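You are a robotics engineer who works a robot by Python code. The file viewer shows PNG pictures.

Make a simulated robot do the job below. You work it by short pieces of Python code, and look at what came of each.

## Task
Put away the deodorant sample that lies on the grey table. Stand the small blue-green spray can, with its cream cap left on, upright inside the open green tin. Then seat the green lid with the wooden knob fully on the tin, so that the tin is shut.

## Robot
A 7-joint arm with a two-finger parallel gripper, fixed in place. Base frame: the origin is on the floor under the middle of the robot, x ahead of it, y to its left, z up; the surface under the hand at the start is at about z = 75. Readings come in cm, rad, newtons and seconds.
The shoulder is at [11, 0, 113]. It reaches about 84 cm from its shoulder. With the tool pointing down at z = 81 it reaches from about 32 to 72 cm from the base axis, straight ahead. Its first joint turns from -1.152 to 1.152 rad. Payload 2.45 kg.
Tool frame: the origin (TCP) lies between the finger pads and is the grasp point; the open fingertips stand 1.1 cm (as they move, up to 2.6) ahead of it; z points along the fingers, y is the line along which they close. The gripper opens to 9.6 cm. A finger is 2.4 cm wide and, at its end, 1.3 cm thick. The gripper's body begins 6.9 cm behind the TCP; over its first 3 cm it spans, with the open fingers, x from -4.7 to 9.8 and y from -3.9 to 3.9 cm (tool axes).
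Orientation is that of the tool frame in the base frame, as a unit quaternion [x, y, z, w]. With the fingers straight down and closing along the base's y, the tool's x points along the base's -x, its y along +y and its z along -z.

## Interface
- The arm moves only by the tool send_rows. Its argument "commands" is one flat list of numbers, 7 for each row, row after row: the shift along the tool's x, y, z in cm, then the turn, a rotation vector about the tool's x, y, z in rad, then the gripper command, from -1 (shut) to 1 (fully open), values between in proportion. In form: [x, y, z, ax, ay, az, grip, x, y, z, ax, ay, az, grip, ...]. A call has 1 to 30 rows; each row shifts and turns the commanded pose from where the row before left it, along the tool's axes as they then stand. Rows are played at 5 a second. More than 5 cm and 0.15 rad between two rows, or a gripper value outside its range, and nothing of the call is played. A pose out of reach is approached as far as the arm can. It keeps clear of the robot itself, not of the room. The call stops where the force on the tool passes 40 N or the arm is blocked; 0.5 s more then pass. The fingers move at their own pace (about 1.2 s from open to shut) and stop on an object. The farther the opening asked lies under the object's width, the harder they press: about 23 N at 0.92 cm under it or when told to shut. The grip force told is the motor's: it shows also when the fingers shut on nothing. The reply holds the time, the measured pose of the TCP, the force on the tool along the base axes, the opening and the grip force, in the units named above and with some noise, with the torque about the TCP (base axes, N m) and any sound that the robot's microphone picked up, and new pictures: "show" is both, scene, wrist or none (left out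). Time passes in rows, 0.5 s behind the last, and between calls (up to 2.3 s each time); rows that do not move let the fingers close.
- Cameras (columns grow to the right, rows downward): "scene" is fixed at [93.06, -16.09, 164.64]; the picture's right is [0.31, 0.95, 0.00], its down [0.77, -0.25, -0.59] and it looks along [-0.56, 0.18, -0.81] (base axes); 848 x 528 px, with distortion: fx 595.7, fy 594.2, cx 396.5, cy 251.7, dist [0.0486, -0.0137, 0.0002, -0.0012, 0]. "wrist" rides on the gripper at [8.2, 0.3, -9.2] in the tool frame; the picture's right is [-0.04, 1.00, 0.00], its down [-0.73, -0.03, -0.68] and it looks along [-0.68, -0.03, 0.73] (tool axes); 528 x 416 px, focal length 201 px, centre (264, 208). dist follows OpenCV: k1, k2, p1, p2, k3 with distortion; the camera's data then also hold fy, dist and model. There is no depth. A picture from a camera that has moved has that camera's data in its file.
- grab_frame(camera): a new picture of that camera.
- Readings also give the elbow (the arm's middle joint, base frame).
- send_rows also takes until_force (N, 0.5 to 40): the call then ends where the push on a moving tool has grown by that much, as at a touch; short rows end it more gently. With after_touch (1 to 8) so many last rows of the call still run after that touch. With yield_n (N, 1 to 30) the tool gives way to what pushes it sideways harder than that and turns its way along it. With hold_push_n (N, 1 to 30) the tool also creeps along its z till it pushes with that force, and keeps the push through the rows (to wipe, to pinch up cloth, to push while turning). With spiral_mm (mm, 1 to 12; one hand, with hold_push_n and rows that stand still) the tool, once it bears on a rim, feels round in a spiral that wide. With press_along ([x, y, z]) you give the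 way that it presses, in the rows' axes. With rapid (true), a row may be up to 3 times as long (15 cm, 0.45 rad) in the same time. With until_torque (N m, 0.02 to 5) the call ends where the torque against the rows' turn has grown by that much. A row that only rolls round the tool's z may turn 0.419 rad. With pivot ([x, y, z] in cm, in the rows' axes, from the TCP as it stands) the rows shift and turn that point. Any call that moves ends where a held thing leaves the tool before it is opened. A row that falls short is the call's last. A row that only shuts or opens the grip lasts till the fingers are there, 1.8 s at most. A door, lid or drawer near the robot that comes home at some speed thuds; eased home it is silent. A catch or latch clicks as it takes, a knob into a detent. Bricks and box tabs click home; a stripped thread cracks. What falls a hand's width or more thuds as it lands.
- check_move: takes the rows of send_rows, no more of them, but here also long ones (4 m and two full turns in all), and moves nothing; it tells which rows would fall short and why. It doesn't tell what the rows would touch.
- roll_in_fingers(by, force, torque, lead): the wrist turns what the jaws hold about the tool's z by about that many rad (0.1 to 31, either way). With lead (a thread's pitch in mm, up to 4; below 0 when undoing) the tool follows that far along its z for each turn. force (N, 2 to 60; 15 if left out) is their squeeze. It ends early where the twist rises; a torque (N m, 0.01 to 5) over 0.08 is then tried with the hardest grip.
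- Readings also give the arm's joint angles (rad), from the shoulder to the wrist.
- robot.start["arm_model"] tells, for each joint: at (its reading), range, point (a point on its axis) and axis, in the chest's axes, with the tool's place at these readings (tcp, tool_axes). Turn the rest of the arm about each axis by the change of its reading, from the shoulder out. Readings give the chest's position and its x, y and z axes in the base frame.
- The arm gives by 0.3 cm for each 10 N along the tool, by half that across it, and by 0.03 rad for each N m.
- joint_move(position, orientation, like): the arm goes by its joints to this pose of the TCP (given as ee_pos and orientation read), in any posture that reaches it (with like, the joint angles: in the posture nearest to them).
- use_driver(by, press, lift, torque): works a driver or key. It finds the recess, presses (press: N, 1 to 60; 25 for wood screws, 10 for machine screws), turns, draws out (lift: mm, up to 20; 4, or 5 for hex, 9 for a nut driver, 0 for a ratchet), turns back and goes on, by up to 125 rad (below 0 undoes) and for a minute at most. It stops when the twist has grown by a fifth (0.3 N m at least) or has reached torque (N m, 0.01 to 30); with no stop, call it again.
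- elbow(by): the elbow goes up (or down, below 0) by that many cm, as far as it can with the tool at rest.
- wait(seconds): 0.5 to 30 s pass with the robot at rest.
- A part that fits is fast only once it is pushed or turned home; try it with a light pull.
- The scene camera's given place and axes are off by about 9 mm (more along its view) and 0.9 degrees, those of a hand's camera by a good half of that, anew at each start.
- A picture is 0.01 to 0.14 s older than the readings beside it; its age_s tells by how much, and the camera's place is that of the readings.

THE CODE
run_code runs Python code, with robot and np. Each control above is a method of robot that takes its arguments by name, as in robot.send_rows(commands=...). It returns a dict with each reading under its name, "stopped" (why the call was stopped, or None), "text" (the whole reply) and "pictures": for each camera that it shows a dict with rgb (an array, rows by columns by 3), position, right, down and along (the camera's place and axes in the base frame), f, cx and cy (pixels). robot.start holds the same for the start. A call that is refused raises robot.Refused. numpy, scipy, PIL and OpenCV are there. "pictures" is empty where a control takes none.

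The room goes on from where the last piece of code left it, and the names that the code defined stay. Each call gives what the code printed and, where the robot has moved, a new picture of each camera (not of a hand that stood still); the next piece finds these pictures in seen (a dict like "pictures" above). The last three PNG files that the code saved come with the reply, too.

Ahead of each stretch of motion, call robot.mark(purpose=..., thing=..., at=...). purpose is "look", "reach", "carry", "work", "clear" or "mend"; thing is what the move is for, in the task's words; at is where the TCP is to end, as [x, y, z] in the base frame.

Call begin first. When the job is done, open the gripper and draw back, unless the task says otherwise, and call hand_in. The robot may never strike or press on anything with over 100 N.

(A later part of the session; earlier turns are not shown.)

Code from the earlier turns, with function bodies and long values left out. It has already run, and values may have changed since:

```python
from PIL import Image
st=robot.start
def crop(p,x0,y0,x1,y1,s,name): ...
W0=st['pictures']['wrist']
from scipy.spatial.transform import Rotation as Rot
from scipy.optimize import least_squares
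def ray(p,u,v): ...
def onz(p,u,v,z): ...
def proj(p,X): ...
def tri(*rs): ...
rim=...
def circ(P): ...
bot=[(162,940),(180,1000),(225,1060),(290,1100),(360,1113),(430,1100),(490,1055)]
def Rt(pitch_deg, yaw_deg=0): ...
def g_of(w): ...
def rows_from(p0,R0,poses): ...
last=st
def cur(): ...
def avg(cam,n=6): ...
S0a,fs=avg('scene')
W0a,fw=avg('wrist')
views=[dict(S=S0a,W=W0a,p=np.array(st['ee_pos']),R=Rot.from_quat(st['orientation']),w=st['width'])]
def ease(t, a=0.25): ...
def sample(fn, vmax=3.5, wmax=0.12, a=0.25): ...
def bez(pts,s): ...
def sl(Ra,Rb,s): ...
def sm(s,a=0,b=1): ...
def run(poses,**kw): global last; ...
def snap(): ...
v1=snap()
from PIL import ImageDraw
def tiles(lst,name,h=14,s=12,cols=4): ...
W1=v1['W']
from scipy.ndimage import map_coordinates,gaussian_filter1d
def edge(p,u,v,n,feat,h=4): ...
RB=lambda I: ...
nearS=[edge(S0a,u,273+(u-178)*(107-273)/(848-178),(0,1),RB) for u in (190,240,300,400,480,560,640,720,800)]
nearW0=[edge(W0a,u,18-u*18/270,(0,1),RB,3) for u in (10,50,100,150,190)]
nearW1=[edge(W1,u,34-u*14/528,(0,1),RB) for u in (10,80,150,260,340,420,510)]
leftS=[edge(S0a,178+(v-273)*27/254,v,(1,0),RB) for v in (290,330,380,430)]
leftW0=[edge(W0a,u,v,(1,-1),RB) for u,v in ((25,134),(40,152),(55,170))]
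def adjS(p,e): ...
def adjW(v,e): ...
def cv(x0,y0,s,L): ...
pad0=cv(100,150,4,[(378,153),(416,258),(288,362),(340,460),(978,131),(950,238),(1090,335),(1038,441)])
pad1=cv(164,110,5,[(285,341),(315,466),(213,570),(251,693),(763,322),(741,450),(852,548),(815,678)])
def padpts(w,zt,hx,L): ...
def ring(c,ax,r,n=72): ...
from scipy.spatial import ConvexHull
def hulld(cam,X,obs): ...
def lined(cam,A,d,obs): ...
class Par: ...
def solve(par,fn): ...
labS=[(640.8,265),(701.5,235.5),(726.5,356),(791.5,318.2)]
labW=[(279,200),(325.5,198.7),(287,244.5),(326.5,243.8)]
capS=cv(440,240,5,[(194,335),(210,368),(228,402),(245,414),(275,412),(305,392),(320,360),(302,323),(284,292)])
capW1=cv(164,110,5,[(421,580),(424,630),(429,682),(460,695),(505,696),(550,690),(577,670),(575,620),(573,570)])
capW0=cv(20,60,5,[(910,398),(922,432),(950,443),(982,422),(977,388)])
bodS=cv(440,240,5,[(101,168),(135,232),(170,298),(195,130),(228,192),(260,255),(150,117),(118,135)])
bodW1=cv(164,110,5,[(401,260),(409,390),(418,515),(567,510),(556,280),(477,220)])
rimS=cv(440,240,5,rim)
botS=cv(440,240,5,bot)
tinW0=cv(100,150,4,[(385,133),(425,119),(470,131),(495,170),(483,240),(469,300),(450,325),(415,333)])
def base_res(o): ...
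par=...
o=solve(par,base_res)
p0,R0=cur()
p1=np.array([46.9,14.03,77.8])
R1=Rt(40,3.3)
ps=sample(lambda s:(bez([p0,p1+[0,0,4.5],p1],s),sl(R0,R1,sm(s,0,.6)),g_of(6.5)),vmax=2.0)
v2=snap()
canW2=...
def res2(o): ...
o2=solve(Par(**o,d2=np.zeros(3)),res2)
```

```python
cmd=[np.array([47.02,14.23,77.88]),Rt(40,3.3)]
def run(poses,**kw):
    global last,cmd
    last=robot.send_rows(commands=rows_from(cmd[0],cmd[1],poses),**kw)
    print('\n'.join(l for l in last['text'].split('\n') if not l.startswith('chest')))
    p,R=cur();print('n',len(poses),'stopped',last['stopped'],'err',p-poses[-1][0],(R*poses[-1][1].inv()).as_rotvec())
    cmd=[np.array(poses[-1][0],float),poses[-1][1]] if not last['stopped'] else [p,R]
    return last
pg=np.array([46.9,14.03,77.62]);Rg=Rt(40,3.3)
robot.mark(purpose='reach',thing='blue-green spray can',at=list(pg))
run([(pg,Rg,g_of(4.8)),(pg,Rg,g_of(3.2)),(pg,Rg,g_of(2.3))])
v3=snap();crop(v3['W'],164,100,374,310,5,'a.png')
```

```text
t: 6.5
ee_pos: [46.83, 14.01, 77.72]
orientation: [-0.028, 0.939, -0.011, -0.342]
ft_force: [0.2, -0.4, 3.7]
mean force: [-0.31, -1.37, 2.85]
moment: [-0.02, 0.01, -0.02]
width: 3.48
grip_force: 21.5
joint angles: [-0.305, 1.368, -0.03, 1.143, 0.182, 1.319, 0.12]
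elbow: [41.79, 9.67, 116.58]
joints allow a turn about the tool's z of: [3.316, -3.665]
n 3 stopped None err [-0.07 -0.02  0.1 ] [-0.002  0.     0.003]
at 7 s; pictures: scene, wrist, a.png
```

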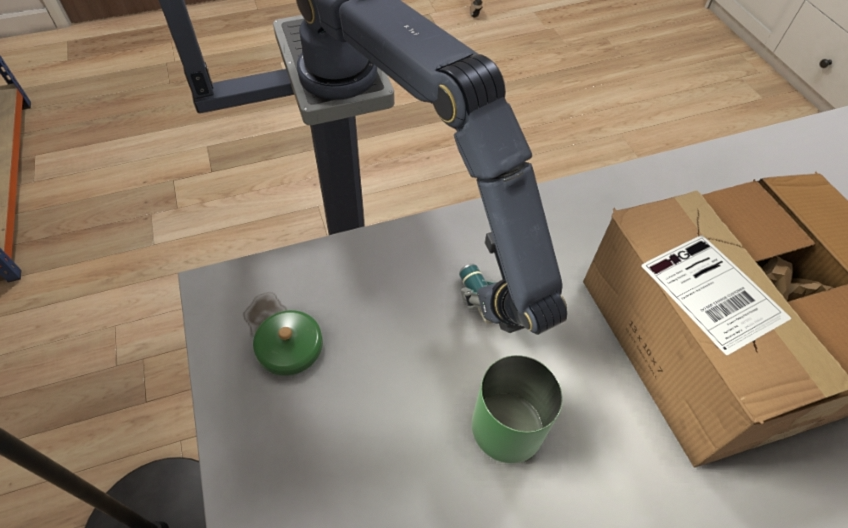

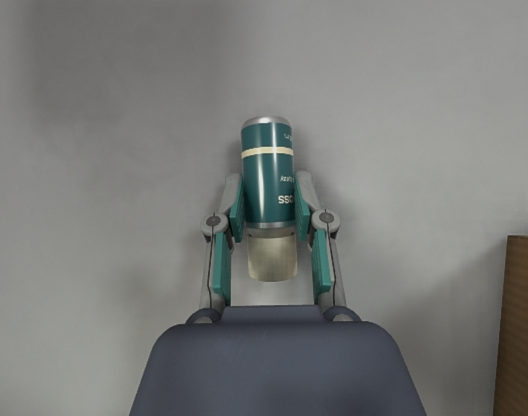

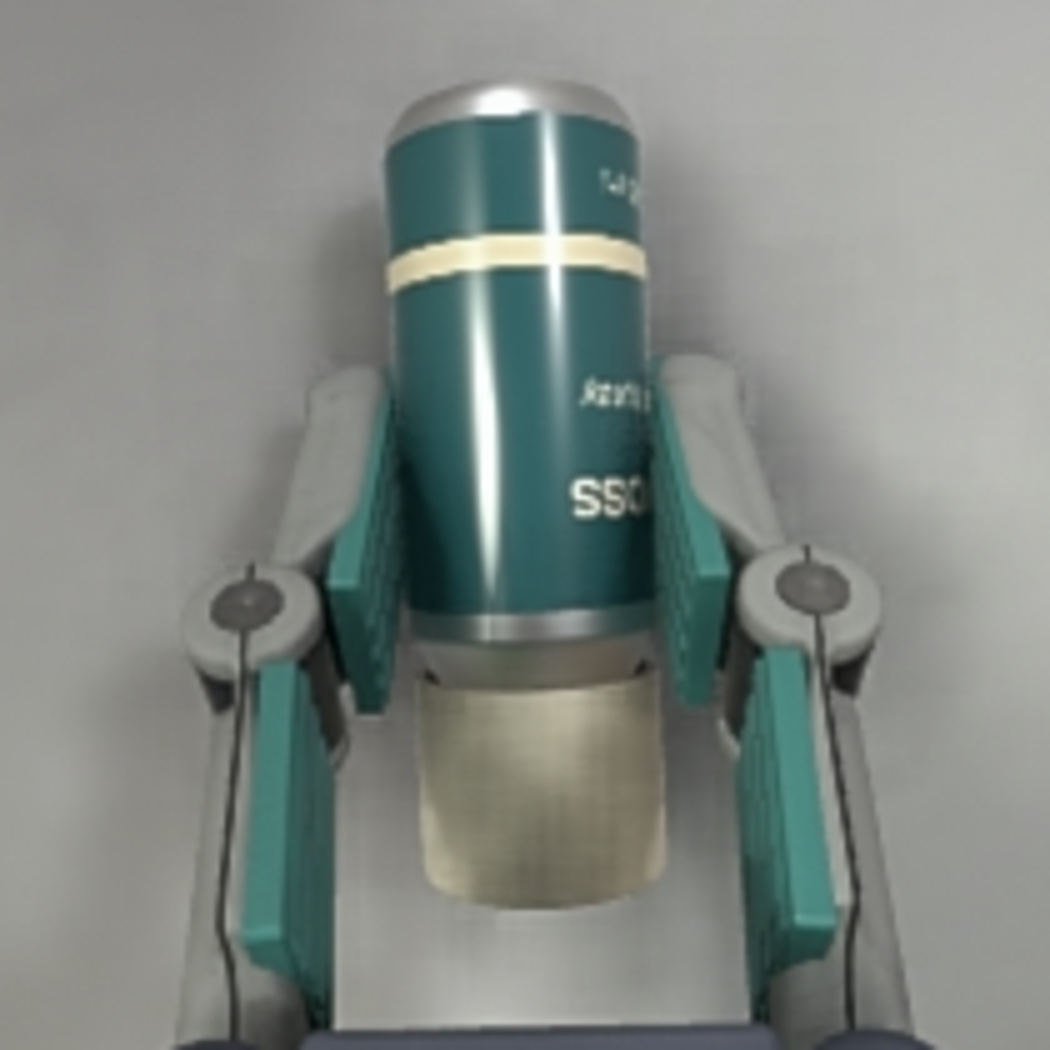

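```python
AM=st['arm_model'];chest=np.array(st['chest position'])
def fk(q):
    p=np.array(AM['tcp']);R=Rot.from_matrix(np.array(AM['tool_axes']).T)
    for i in range(6,-1,-1):
        Q=Rot.from_rotvec(np.array(AM['axis'][i])*(q[i]-AM['at'][i]));c=np.array(AM['point'][i])
        p=c+Q.apply(p-c);R=Q*R
    return p+chest,R
def ik(p,R,q0):
    f=lambda q:np.r_[fk(q)[0]-p,20*(fk(q)[1]*R.inv()).as_rotvec(),0.3*(q-q0)*[1,1,3,1,1,1,1]]
    return least_squares(f,q0).x
p0,R0=cmd
pu=np.array([52,13,81.8])
def swing(s): return (bez([p0,p0+[0,0,5],[50,13.4,85],pu],s),Rt(40-90*sm(s,.08,1),3.3+14.5*sm(s,.08,.6)),g_of(2.3))
ps=sample(swing,vmax=2.5,wmax=.125,a=.2)
q=np.array(last['joint angles'])
canb=Rg.inv().apply(np.array([40.8,13.665,76.15])-pg);cana=Rg.inv().apply([np.cos(.058),np.sin(.058),0]);print(canb,cana)
for p,R,g in ps:
    q=ik(p,R,q);print(p,q,'foot z',(p+R.apply(ring(canb,cana,1.75)))[:,2].min().round(2),'cam',(p+R.apply([9.8,0,-6.9]))[2].round(2))
print(robot.check_move(commands=rows_from(p0,R0,ps))['text'])
```

```text
[ 3.736 -0.013  5.054] [-0.766  0.    -0.643]
[46.905 14.029 77.948] [-0.306  1.361 -0.03   1.151  0.183  1.321  0.123] foot z 74.73 cam 89.53
[46.975 14.015 78.93 ] [-0.306  1.335 -0.03   1.169  0.182  1.328  0.123] foot z 75.71 cam 90.51
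[47.215 13.966 80.195] [-0.318  1.26  -0.032  1.258  0.162  1.253  0.11 ] foot z 76.59 cam 91.56
[47.482 13.912 81.006] [-0.335  1.174 -0.033  1.377  0.136  1.119  0.09 ] foot z 76.81 cam 91.91
[47.746 13.858 81.578] [-0.35   1.096 -0.035  1.494  0.113  0.971  0.07 ] foot z 76.8 cam 91.87
[48.008 13.805 82.015] [-0.362  1.026 -0.035  1.607  0.094  0.818  0.052] foot z 76.71 cam 91.56
[48.272 13.752 82.366] [-0.371  0.965 -0.036  1.715  0.08   0.657  0.033] foot z 76.6 cam 91.03
[48.544 13.697 82.65 ] [-0.375  0.914 -0.035  1.818  0.072  0.49   0.014] foot z 76.49 cam 90.31
[48.825 13.64  82.879] [-0.373  0.874 -0.031  1.916  0.07   0.316 -0.008] foot z 76.39 cam 89.42
[49.118 13.58  83.055] [-0.364  0.847 -0.022  2.008  0.072  0.134 -0.027] foot z 76.34 cam 88.37
[49.425 13.518 83.179] [-0.351  0.835 -0.009  2.091  0.061 -0.056 -0.026] foot z 76.32 cam 87.19
[49.75  13.453 83.246] [-0.342  0.84  -0.001  2.163  0.043 -0.252 -0.013] foot z 76.34 cam 85.9
[50.101 13.382 83.247] [-0.337  0.865  0.001  2.223  0.031 -0.454 -0.005] foot z 76.39 cam 84.51
[50.493 13.303 83.16 ] [-0.331  0.909  0.001  2.266  0.022 -0.66  -0.001] foot z 76.45 cam 83.01
[50.936 13.214 82.943] [-0.324  0.971  0.001  2.289  0.014 -0.857  0.001] foot z 76.46 cam 81.45
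[51.368 13.127 82.598] [-0.318  1.03   0.     2.29   0.006 -0.998  0.001] foot z 76.33 cam 80.13
[51.819 13.036 82.071] [-0.31   1.077 -0.001  2.273 -0.001 -1.077  0.   ] foot z 75.94 cam 79.05
[52.  13.  81.8] [-0.307  1.089 -0.001  2.263 -0.004 -1.083 -0.   ] foot z 75.69 cam 78.73
every row is in reach
at 7 s; pictures: scene, wrist
```

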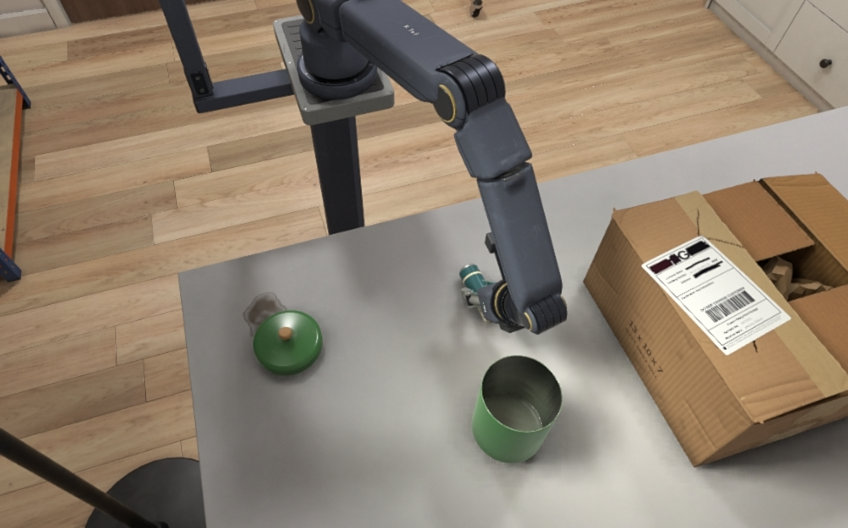

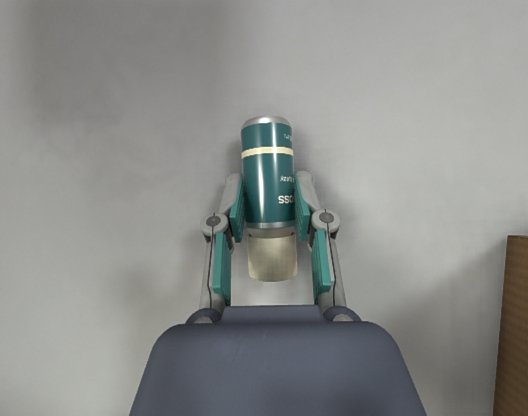

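```python
def swing(s): return (bez([p0,p0+[0,0,7],[50.5,13.3,86.5],pu],s),Rt(40-90*sm(s,.06,.97),3.3+14.3*sm(s,.06,.65)),g_of(2.3))
ps=sample(swing,vmax=2.5,wmax=.125,a=.2)
robot.mark(purpose='carry',thing='blue-green spray can',at=[52,13,80.5])
run(ps);v4=snap();crop(v4['W'],164,100,374,310,5,'a.png');crop(v4['S'],420,200,580,370,6,'b.png')
```

```text
t: 10.5
ee_pos: [51.93, 12.9, 81.92]
orientation: [-0.138, 0.896, 0.064, 0.418]
ft_force: [0.8, -0.1, 0.5]
moment: [-0.04, 0.01, -0.01]
width: 3.48
grip_force: 21.3
joint angles: [-0.258, 1.091, 0.042, 2.262, 0.0, -1.084, -0.047]
elbow: [39.57, 7.66, 125.33]
joints allow a turn about the tool's z of: [4.887, -4.014]
n 18 stopped None err [-0.07 -0.1   0.12] [-0.001 -0.    -0.002]
at 10 s; pictures: scene, wrist, a.png, b.png
```

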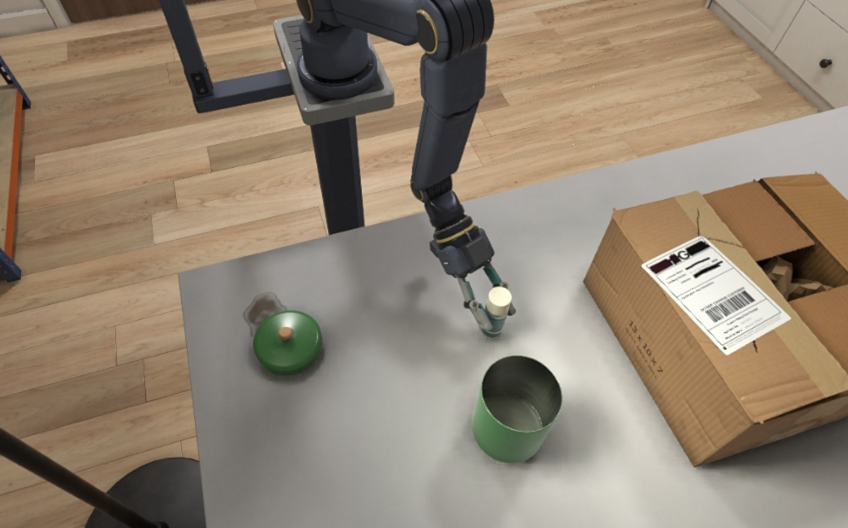

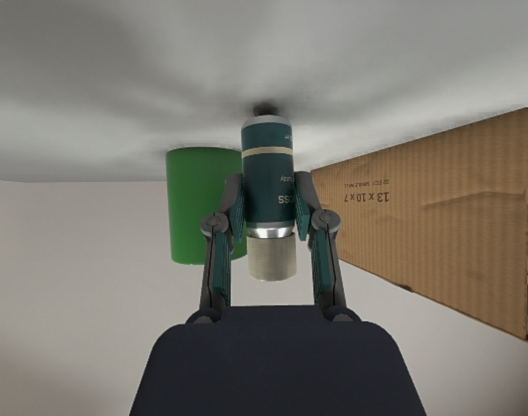

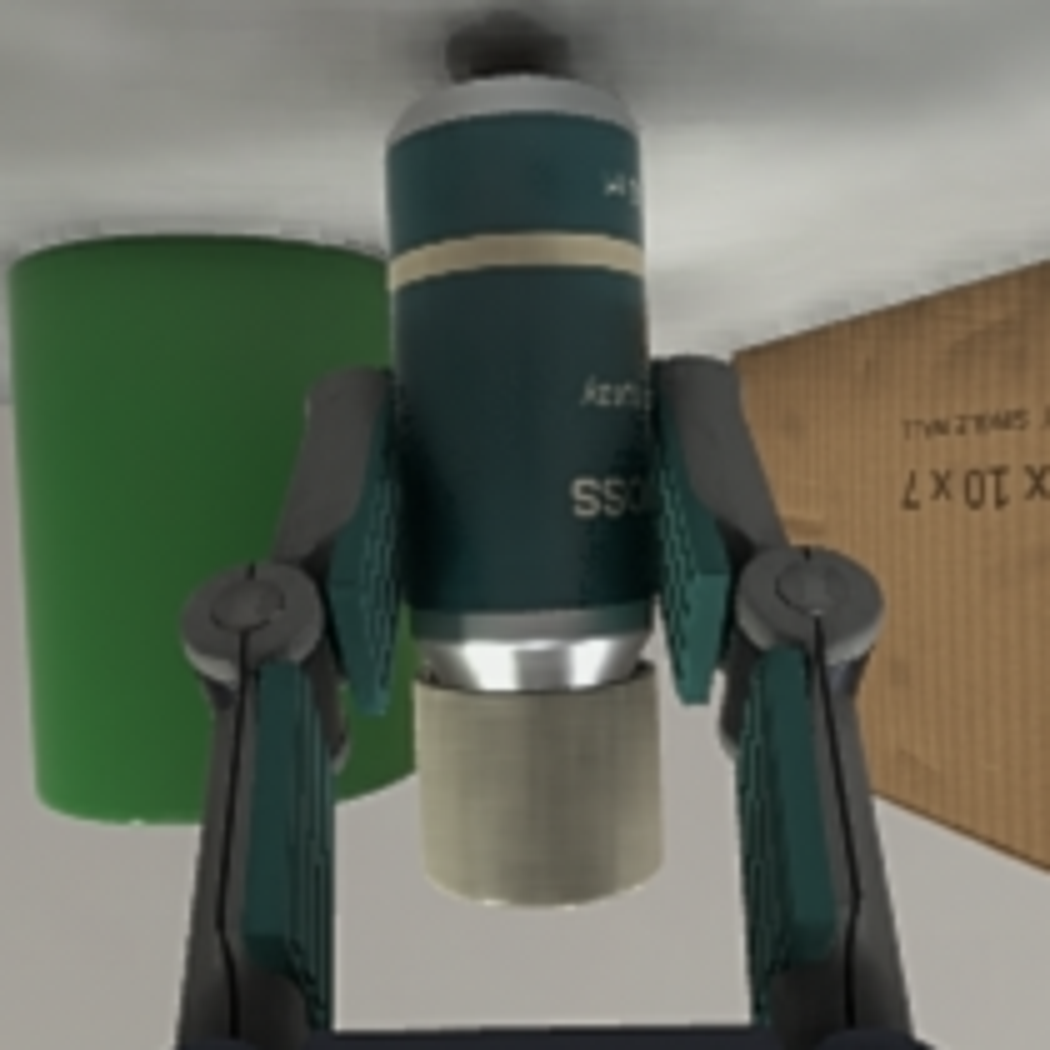

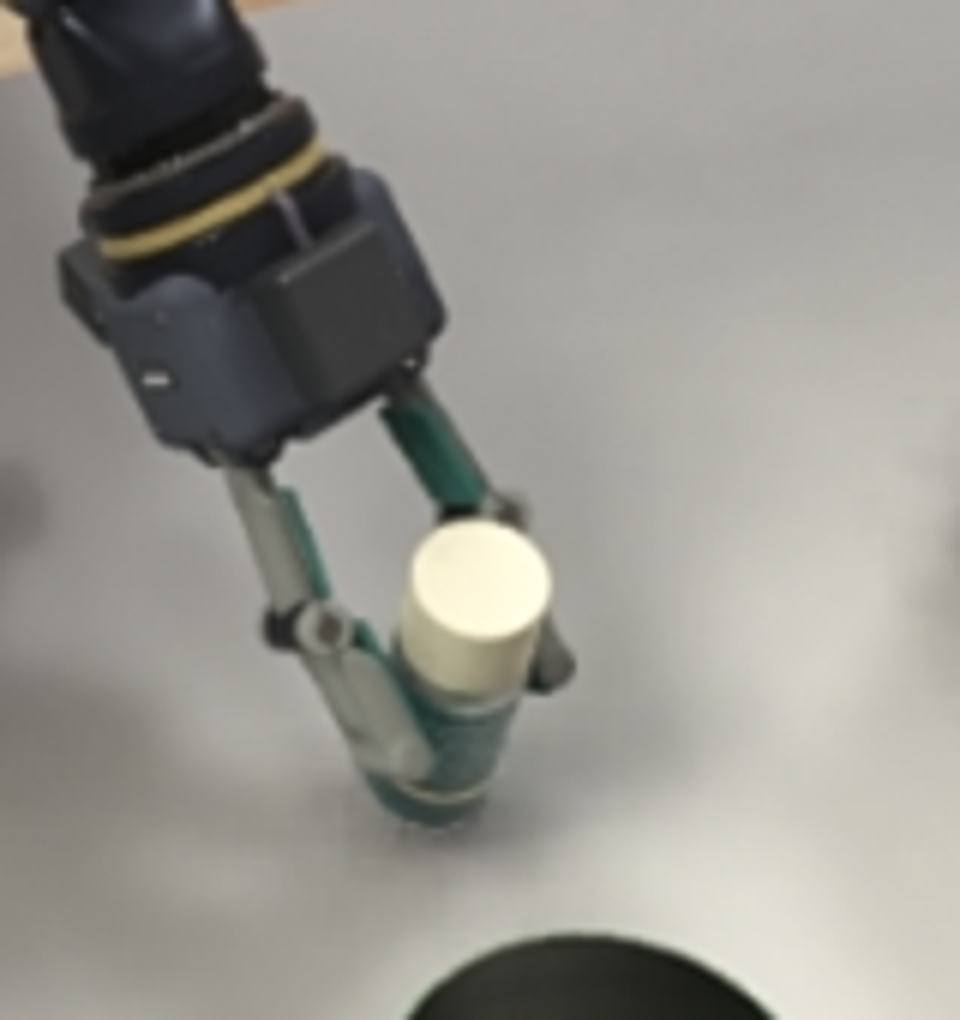

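```python
p0,R0=cmd
zs=np.cumsum([.35,.35,.25,.15,.12,.12,.12,.12,.12,.12])
run([(p0-[0,0,z],R0,g_of(2.3)) for z in zs],until_force=3)
v5=snap();crop(v5['W'],164,80,374,290,5,'a.png')
```

```text
t: 12.2
ee_pos: [52.01, 12.86, 80.78]
orientation: [-0.139, 0.896, 0.065, 0.417]
ft_force: [-0.4, -1.0, 0.0]
moment: [-0.01, -0.01, 0.02]
width: 3.48
grip_force: 20.9
joint angles: [-0.26, 1.126, 0.042, 2.241, 0.002, -1.098, -0.047]
elbow: [40.52, 7.75, 124.36]
joints allow a turn about the tool's z of: [4.887, -4.014]
stopped in row 6: the force on the tool changed by as much as was asked; the commanded pose now lies on the row's line, as far along as the tool got
n 10 stopped stopped in row 6: the force on the tool changed by as much as was asked; the commanded pose now lies on the row's line, as far along as the tool got err [ 0.01 -0.14  0.8 ] [0.    0.002 0.001]
at 12 s; pictures: scene, wrist, a.png
```

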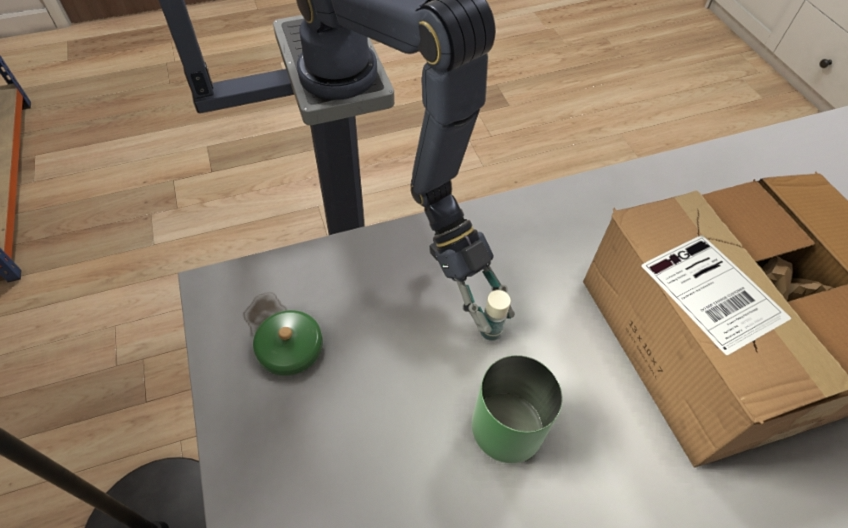

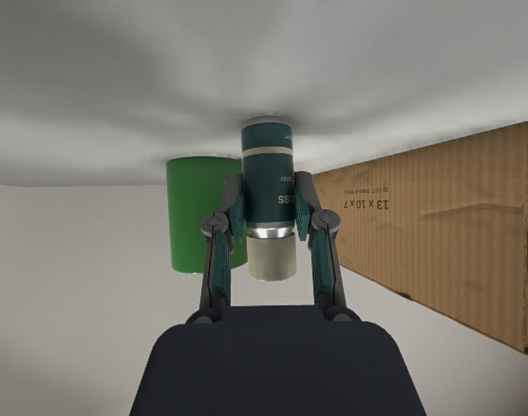

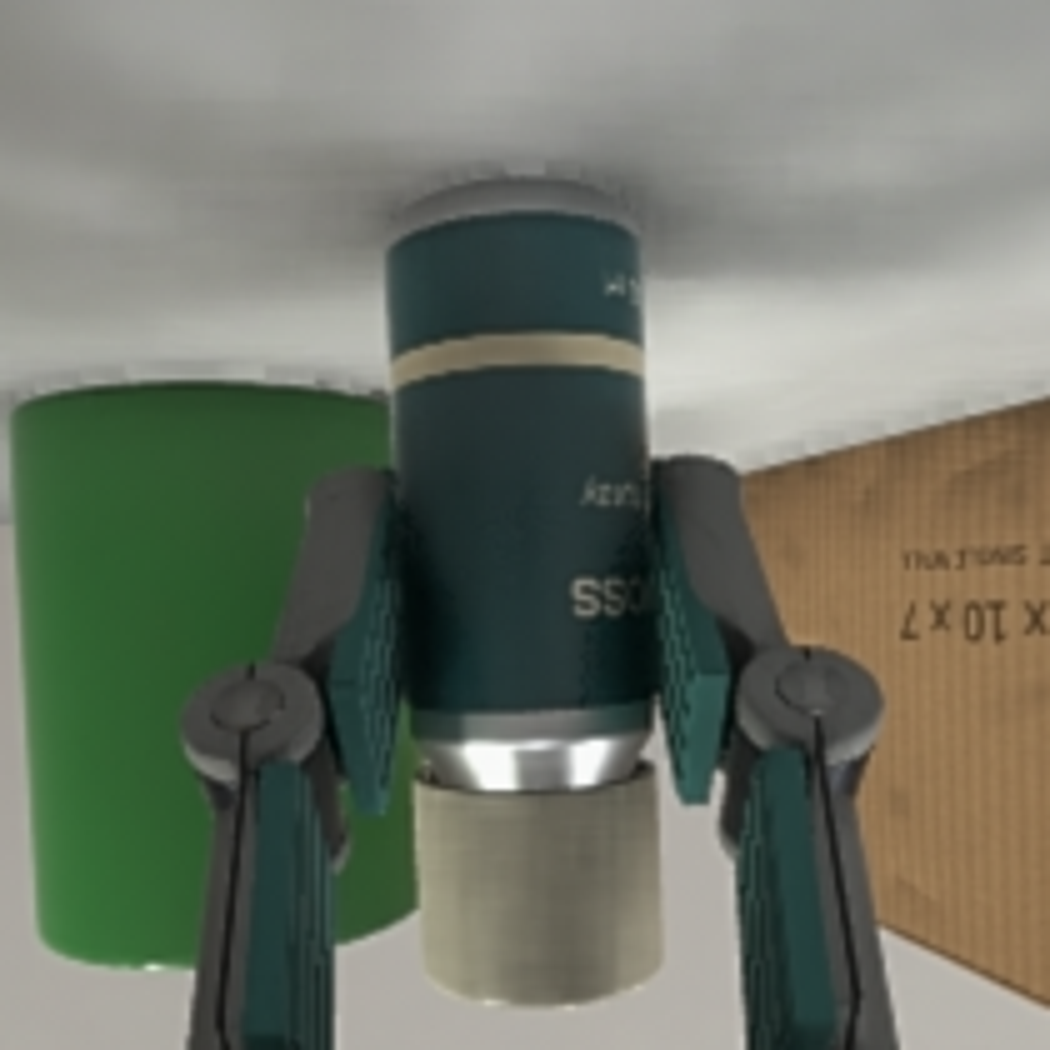

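```python
cmd=[np.array([52,13,80.72]),Rt(-50,17.6)]
GR=lambda I:(I[...,1]-.5*(I[...,0]+I[...,2]))
LUM=lambda I:I.mean(2)
def refine(p,cam,X,rough,feat,h=2.5):
    H=ConvexHull(proj(cam,X)).equations
    return np.array([edge(p,u,v,H[np.argmax(H[:,:2]@[u,v]+H[:,2]),:2],feat,h) for u,v in rough])
def tinX(o):
    x,y,rt,h=o['tin'];zt=o['zt'][0];return np.r_[ring([x,y,zt+h],[0,0,1],rt),ring([x,y,zt],[0,0,1],rt)]
tinW5=cv(164,80,5,[(50,393),(110,383),(190,380),(280,384),(360,395),(14,450),(21,600),(29,750),(37,900),(70,956),(110,965),(185,968),(360,935),(400,917)])
tinW4=cv(164,100,5,[(50,247),(110,238),(190,234),(280,238),(360,252),(11,300),(19,450),(27,600),(36,760),(70,813),(110,821),(180,822),(360,796),(400,780)])
tinW5=refine(v5['W'],adjW(v5,o2['eW']),tinX(o2),tinW5,LUM);tinW4=refine(v4['W'],adjW(v4,o2['eW']),tinX(o2),tinW4,LUM)
capS4=cv(420,200,6,[(412,580),(432,535),(480,519),(530,540),(551,585),(530,625),(485,640),(435,622)])
def res3(o):
    r=res2(o);S=adjS(S0a,o['eS'])
    r['tin45']=np.r_[hulld(adjW(v4,o['eW']),tinX(o),tinW4),hulld(adjW(v5,o['eW']),tinX(o),tinW5)]/.7
    x,y,a,Ln,rc=o['can'];ax=np.array([np.cos(a),np.sin(a),0]);b=np.array([x,y,o['zt'][0]+rc])
    Q=Rt(-50,17.6)*Rg.inv()
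    r['cap4']=hulld(S,pu+o['d4']+Q.apply(ring(b+Ln*ax,ax,rc-.03)-pg),capS4)/.7;r['d4']=o['d4']/.1
    r['touch']=np.array([(80.66+Q.apply(b-pg)[2]-o['zt'][0])/.1])
    return r
o3=solve(Par(**o2,d4=np.zeros(3)),res3)
print(cmd[0]+cmd[1].apply(canb))
```

```text
eS [-0.565  1.583 -1.927 -0.014 -0.006  0.013] +- [0.336 0.33  0.375 0.004 0.004 0.004]
eW [ 0.547 -0.379 -0.283  0.003  0.005  0.008] +- [0.059 0.041 0.106 0.002 0.003 0.003]
zt [75.179] +- [0.061]
pad [0.997 2.25  1.136 4.253] +- [0.105 0.111 0.026 0.053]
box [48.411 31.772] +- [0.131 0.204]
lab [57.396 31.591 92.817 56.224 41.369 94.232 73.031 33.874 93.461 71.289 43.856 94.747] +- [0.146 0.134 0.199 0.166 0.171 0.215 0.16  0.19  0.236 0.177 0.225 0.244]
tab [ 25.118 -34.646  -0.005] +- [0.248 0.196 0.005]
can [41.074 13.708  0.062 10.07   1.709] +- [0.081 0.048 0.005 0.073 0.015]
tin [68.211  9.34   5.15  13.265] +- [0.121 0.079 0.033 0.109]
knob [ 44.744 -18.877  79.127] +- [0.215 0.183 0.314]
d2 [0.079 0.053 0.042] +- [0.047 0.036 0.065]
d4 [-0.     0.034  0.019] +- [0.088 0.071 0.096]
{'prior': 1.46, 'pad0': 1.18, 'pad1': 1.11, 'box': 1.54, 'lab': 0.34, 'edges': 0.78, 'can': 0.59, 'tin': 0.81, 'knob': 0.15, 'can2': 0.71, 'd2': 1.0, 'tin45': 0.74, 'cap4': 0.58, 'd4': 0.22, 'touch': 3.54}
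[53.405 13.432 74.609]
at 12 s; pictures: none, as the robot has not moved
```

```python
def tinX(o):
    x,y,rt,h=o['tin'];zt=o['zt'][0];return np.r_[ring([x,y,zt+h],[0,0,1],rt),ring([x,y,zt+o['tb'][0]],[0,0,1],rt)]
def WV(v,o,d):return adjS(adjW(v,o['eW']),d)
def res3(o):
    r=res2(o);S=adjS(S0a,o['eS']);X=tinX(o)
    r['tin']=np.r_[hulld(S,X[:72],rimS),hulld(S,X,botS),hulld(adjW(views[0],o['eW']),X,tinW0)]/.7
    r['tin45']=np.r_[hulld(WV(v4,o,o['n4']),X,tinW4),hulld(WV(v5,o,o['n5']),X,tinW5)]/.7
    sg=np.array([.1,.1,.1,.003,.003,.003]);r['n']=np.r_[o['n4']/sg,o['n5']/sg]
    x,y,a,Ln,rc=o['can'];ax=np.array([np.cos(a),np.sin(a),0]);b=np.array([x,y,o['zt'][0]+rc])
    Q=Rt(-50,17.6)*Rg.inv()
    r['cap4']=hulld(S,pu+o['d4']+Q.apply(ring(b+Ln*ax,ax,rc-.03)-pg),capS4)/.7;r['d4']=o['d4']/.1
    r['touch']=np.array([(80.66+Q.apply(b-pg)[2]-o['zt'][0])/.1])
    return r
o3=solve(Par(**o2,d4=np.zeros(3),n4=np.zeros(6),n5=np.zeros(6),tb=0),res3)
print(res3(o3)['tin45'],res3(o3)['tin'])
def overlay(p,cam,Xs,box,s,name,pts=None):
    x0,y0,x1,y1=box
    im=Image.fromarray(np.clip(p['rgb'],0,255).astype(np.uint8)).crop(box).resize(((x1-x0)*s,(y1-y0)*s),Image.BICUBIC);d=ImageDraw.Draw(im)
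    for X in Xs:
        for u,v in (proj(cam,X)-[x0,y0])*s:d.ellipse([u-1,v-1,u+1,v+1],fill='red')
    if pts is not None:
        for u,v in (np.array(pts)-[x0,y0])*s:d.ellipse([u-2,v-2,u+2,v+2],fill='yellow')
    im.save(name)
overlay(v5['W'],WV(v5,o3,o3['n5']),[tinX(o3)],(150,140,280,290),6,'a.png',tinW5)
overlay(S0a,adjS(S0a,o3['eS']),[tinX(o3)],(460,345,580,475),7,'b.png')
```

```text
eS [-0.349  1.647 -1.466 -0.016 -0.009  0.016] +- [0.328 0.406 0.405 0.004 0.004 0.004]
eW [ 0.478 -0.404 -0.298  0.002  0.004  0.007] +- [0.053 0.04  0.118 0.002 0.003 0.003]
zt [74.758] +- [0.097]
pad [0.9   2.132 1.122 4.223] +- [0.128 0.131 0.025 0.052]
box [48.548 32.015] +- [0.134 0.139]
lab [57.532 31.617 92.826 56.34  41.402 94.263 73.214 33.96  93.495 71.444 43.947 94.802] +- [0.149 0.135 0.211 0.169 0.172 0.226 0.169 0.199 0.255 0.188 0.213 0.252]
tab [ 25.091 -35.098  -0.003] +- [0.25  0.207 0.005]
can [41.019 13.694  0.061 10.29   1.742] +- [0.087 0.048 0.005 0.082 0.015]
tin [68.455  9.296  5.191 13.742] +- [0.13  0.113 0.034 0.17 ]
knob [ 44.957 -19.093  78.934] +- [0.227 0.188 0.315]
d2 [0.055 0.047 0.007] +- [0.045 0.036 0.052]
d4 [-0.089 -0.156  0.007] +- [0.124 0.098 0.097]
n4 [ 0.011  0.005 -0.051 -0.     0.001  0.   ] +- [0.085 0.083 0.095 0.003 0.003 0.003]
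n5 [-0.003 -0.097 -0.058 -0.     0.001 -0.002] +- [0.085 0.115 0.098 0.003 0.003 0.004]
tb [0.425] +- [0.121]
{'prior': 1.44, 'pad0': 0.91, 'pad1': 1.01, 'box': 0.8, 'lab': 0.35, 'edges': 0.27, 'can': 0.52, 'tin': 0.87, 'knob': 0.08, 'can2': 0.68, 'd2': 0.7, 'tin45': 0.18, 'n': 0.46, 'cap4': 0.4, 'd4': 1.04, 'touch': 0.11}
[-0.147  0.19  -0.185 -0.139  0.192 -0.171  0.307  0.071 -0.    -0.058  0.001  0.065  0.092  0.209 -0.346 -0.146  0.188 -0.163  0.216 -0.058 -0.194
 -0.044  0.107 -0.04  -0.204 -0.154  0.4    0.276] [ 0.612 -0.61  -1.754 -0.425 -0.276  0.639  0.755  0.409 -1.162 -2.576 -0.447 -0.005  0.318  0.575  0.641  0.43   0.266 -0.054 -0.178  0.504  1.378
 -0.901  0.276  1.206 -0.254 -0.074 -0.031 -0.733 -1.456]
at 12 s; pictures: a.png, b.png
```

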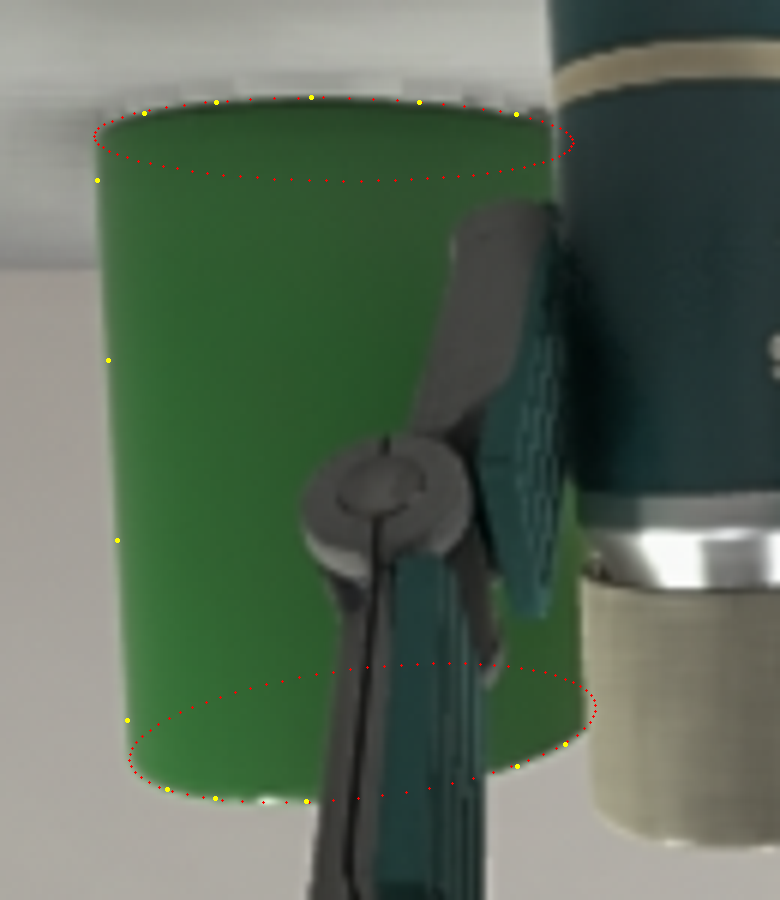

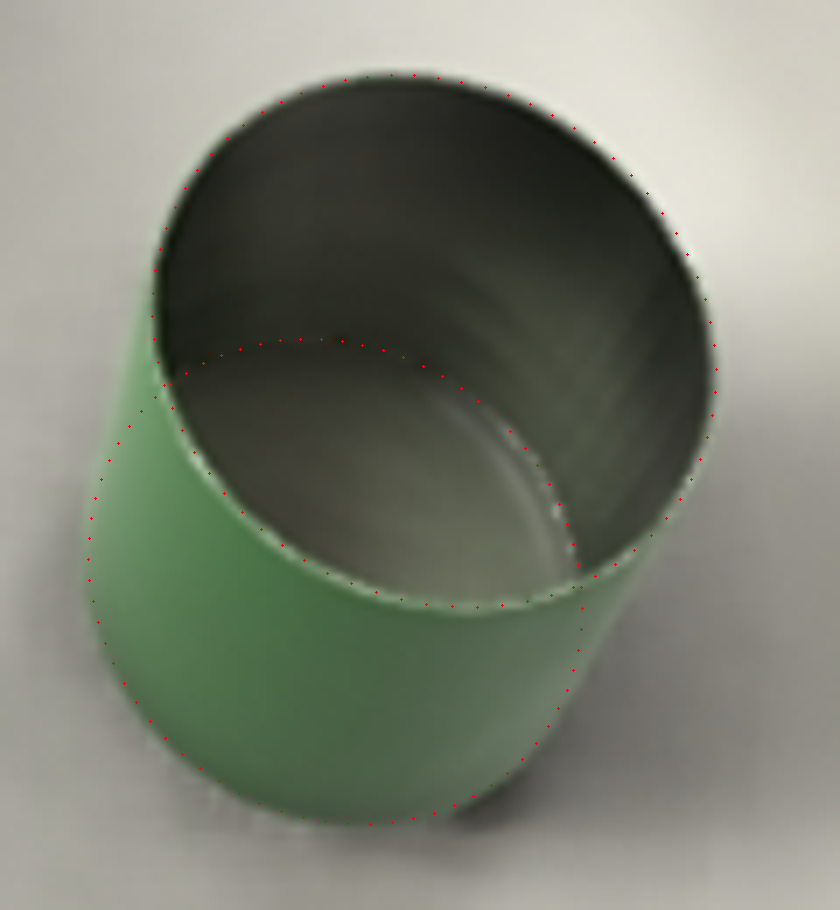

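```python
p0,R0=cmd;pr=np.array([53.2,13.35,82.8])
robot.mark(purpose='reach',thing='blue-green spray can',at=list(pr))
ps=[(p0,R0,g_of(5.6))]+sample(lambda s:(p0+(pr-p0)*s,Rt(-50+50*s,17.6),g_of(5.6)),vmax=2,wmax=.125,a=.25)
run(ps);v6=snap();crop(v6['W'],164,100,374,310,5,'a.png');crop(v6['S'],420,200,580,370,6,'b.png')
```

```text
t: 15.4
ee_pos: [53.15, 13.22, 82.83]
orientation: [-0.154, 0.988, 0.001, 0.001]
ft_force: [0.4, -0.4, -0.6]
moment: [-0.01, -0.01, -0.05]
width: 5.53
grip_force: 0.0
joint angles: [-0.328, 0.949, -0.033, 1.707, 0.059, 0.483, -0.052]
elbow: [37.36, 8.86, 129.63]
joints allow a turn about the tool's z of: [3.84, -3.84]
n 11 stopped None err [-0.05 -0.13  0.03] [ 0.002 -0.002  0.002]
at 15 s; pictures: scene, wrist, a.png, b.png
```

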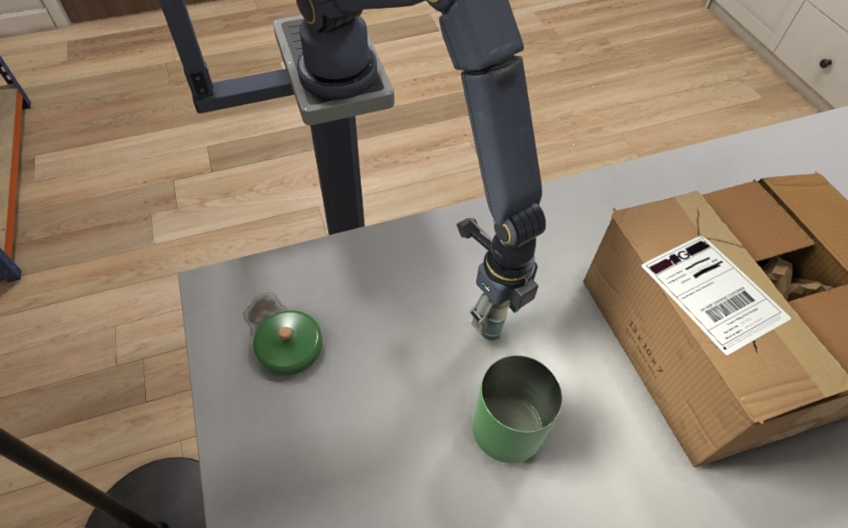

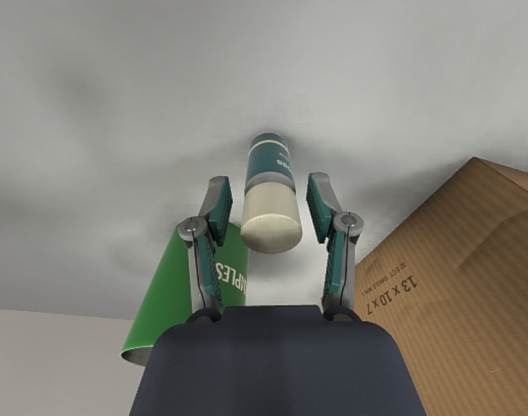

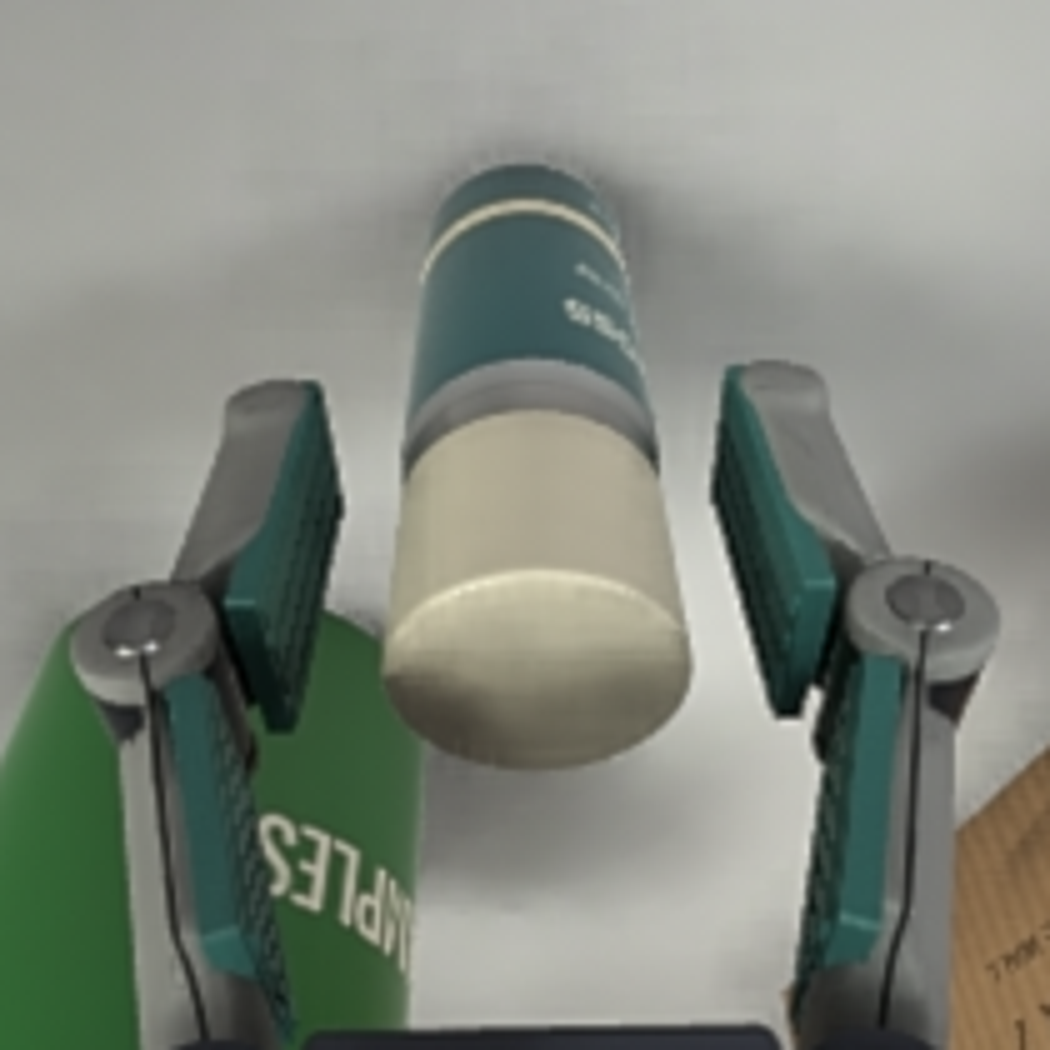

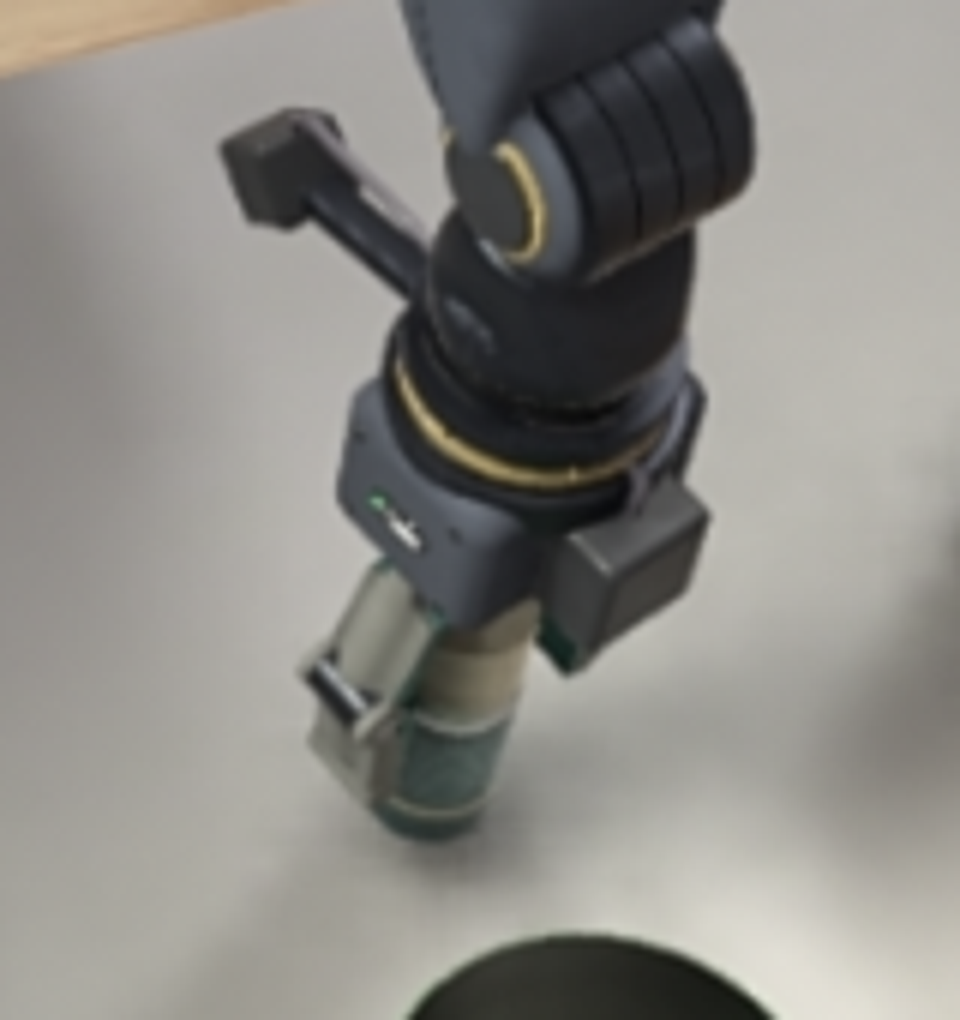

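```python
captop=cv(164,100,5,[(385,668),(420,605),(480,575),(540,568),(610,579),(670,618),(692,665),(665,725),(600,762),(540,771),(470,760),(410,720)])
cam=adjW(v6,o3['eW'])
best=None
for z in np.arange(84.6,85.7,.2):
    c,r,e=circ(np.array([onz(cam,u,v,z) for u,v in captop]));t=v6['R'].inv().apply(np.r_[c,z]-v6['p']);print(round(z,1),c,round(r,3),t)
    if best is None or abs(r-1.71)<best[0]:best=(abs(r-1.71),t)
if abs(best[1][0])<.45 and abs(best[1][1])<.2:
    run([(cmd[0],cmd[1],g_of(2.3))])
    v7=snap();crop(v7['W'],164,100,374,310,5,'a.png')
```

```text
84.6 [53.888 13.58 ] 1.878 [-0.817  0.122 -1.768]
84.8 [53.656 13.506] 1.83 [-0.573  0.121 -1.968]
85.0 [53.423 13.431] 1.782 [-0.33   0.121 -2.169]
85.2 [53.191 13.356] 1.734 [-0.086  0.121 -2.37 ]
85.4 [52.959 13.282] 1.686 [ 0.158  0.121 -2.57 ]
85.6 [52.726 13.207] 1.638 [ 0.401  0.121 -2.771]
t: 16.8
ee_pos: [53.16, 13.22, 82.83]
orientation: [-0.154, 0.988, 0.001, 0.001]
ft_force: [0.6, -0.6, -0.4]
mean force: [-0.07, 0.18, -0.04]
moment: [0.0, 0.02, 0.0]
width: 3.47
grip_force: 22.9
joint angles: [-0.328, 0.949, -0.033, 1.709, 0.059, 0.482, -0.052]
elbow: [37.36, 8.86, 129.63]
joints allow a turn about the tool's z of: [3.84, -3.84]
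n 1 stopped None err [-0.04 -0.13  0.03] [ 0.002 -0.002  0.002]
at 17 s; pictures: scene, wrist, a.png
```

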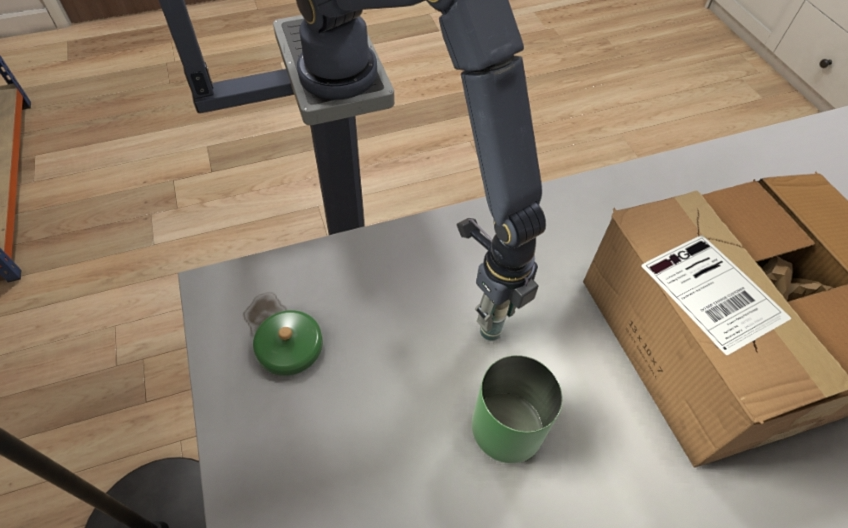

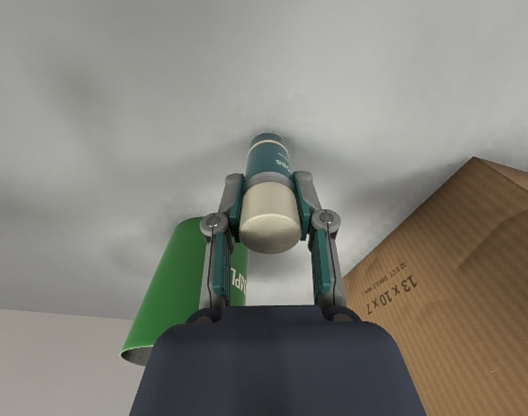

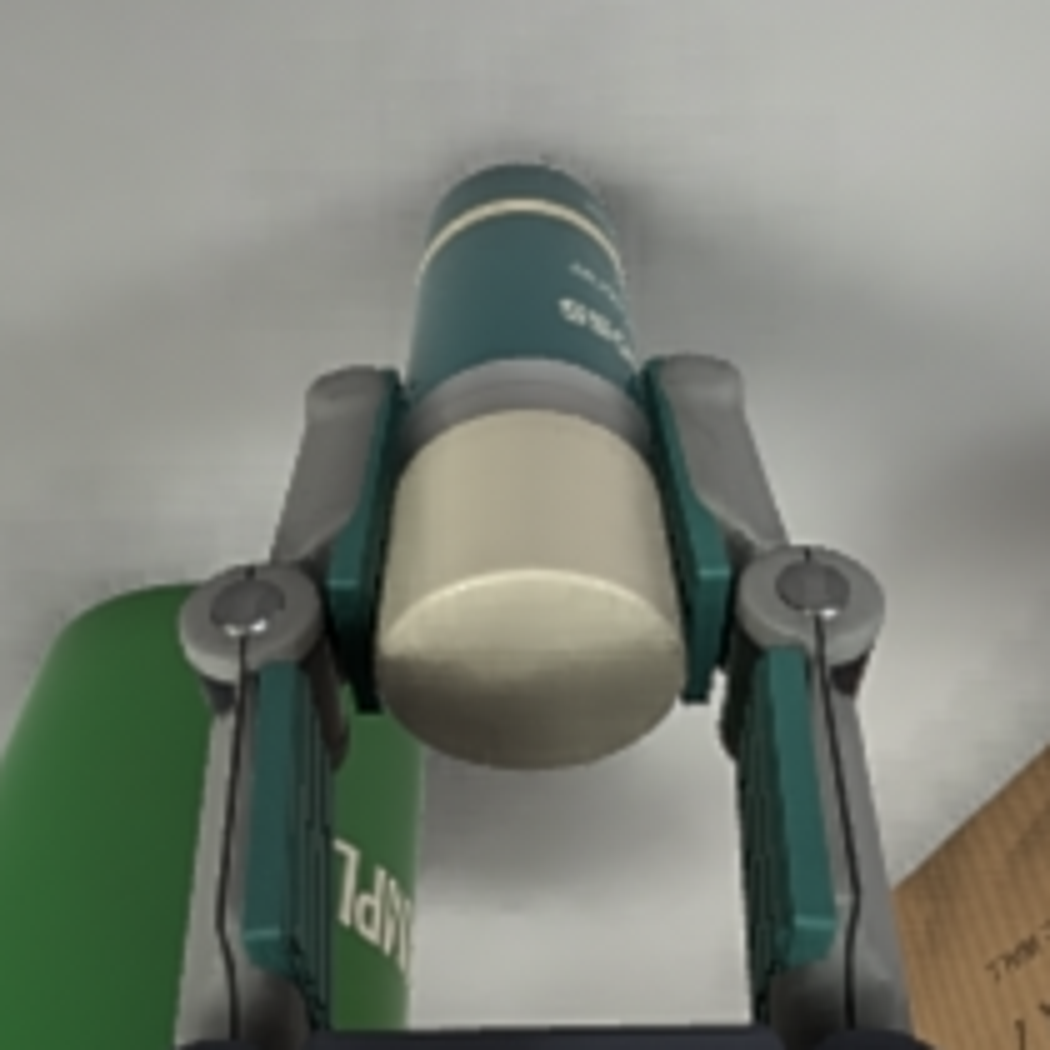

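```python
p0,R0=cmd;pt=np.array([68.42,9.35,97.3])
fn=lambda s:(bez([p0,p0+[0,0,17],[61,11.3,103],pt+[0,0,5],pt],s),Rt(0,17.6-8.4*sm(s,.1,.9)),g_of(2.3))
cl=[]
for s in np.linspace(0,1,101):
    p=fn(s)[0];d=abs(np.linalg.norm(p[:2]-[68.45,9.3])-5.2)-1.75;h=p[2]-8.05-88.5
    cl.append(np.hypot(max(d,0),max(h,0)))
print('min clearance',min(cl))
ps=sample(fn,vmax=3,wmax=.1)
ck=robot.check_move(commands=rows_from(p0,R0,ps+[(pt-[0,0,15],ps[-1][1],g_of(2.3))]))['text'];print(ck)
assert min(cl)>2 and 'every row' in ck
robot.mark(purpose='carry',thing='blue-green spray can',at=[68.42,9.35,83.1])
run(ps);v8=snap();crop(v8['W'],174,70,364,260,5,'a.png')
overlay(v8['W'],adjW(v8,o3['eW']),[tinX(o3)],(174,70,364,260),5,'b.png')
```

```text
min clearance 3.473624090090302
every row is in reach
t: 19.9
ee_pos: [68.39, 9.36, 97.38]
orientation: [-0.079, 0.997, 0.001, 0.0]
ft_force: [0.6, -0.7, -0.3]
moment: [-0.02, -0.02, 0.0]
width: 3.47
grip_force: 22.9
joint angles: [-0.192, 1.044, -0.077, 0.885, 0.072, 1.215, -0.028]
elbow: [39.8, 5.19, 126.6]
joints allow a turn about the tool's z of: [3.316, -3.316]
n 14 stopped None err [-0.03  0.01  0.08] [ 0.002  0.    -0.002]
at 20 s; pictures: scene, wrist, a.png, b.png
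```

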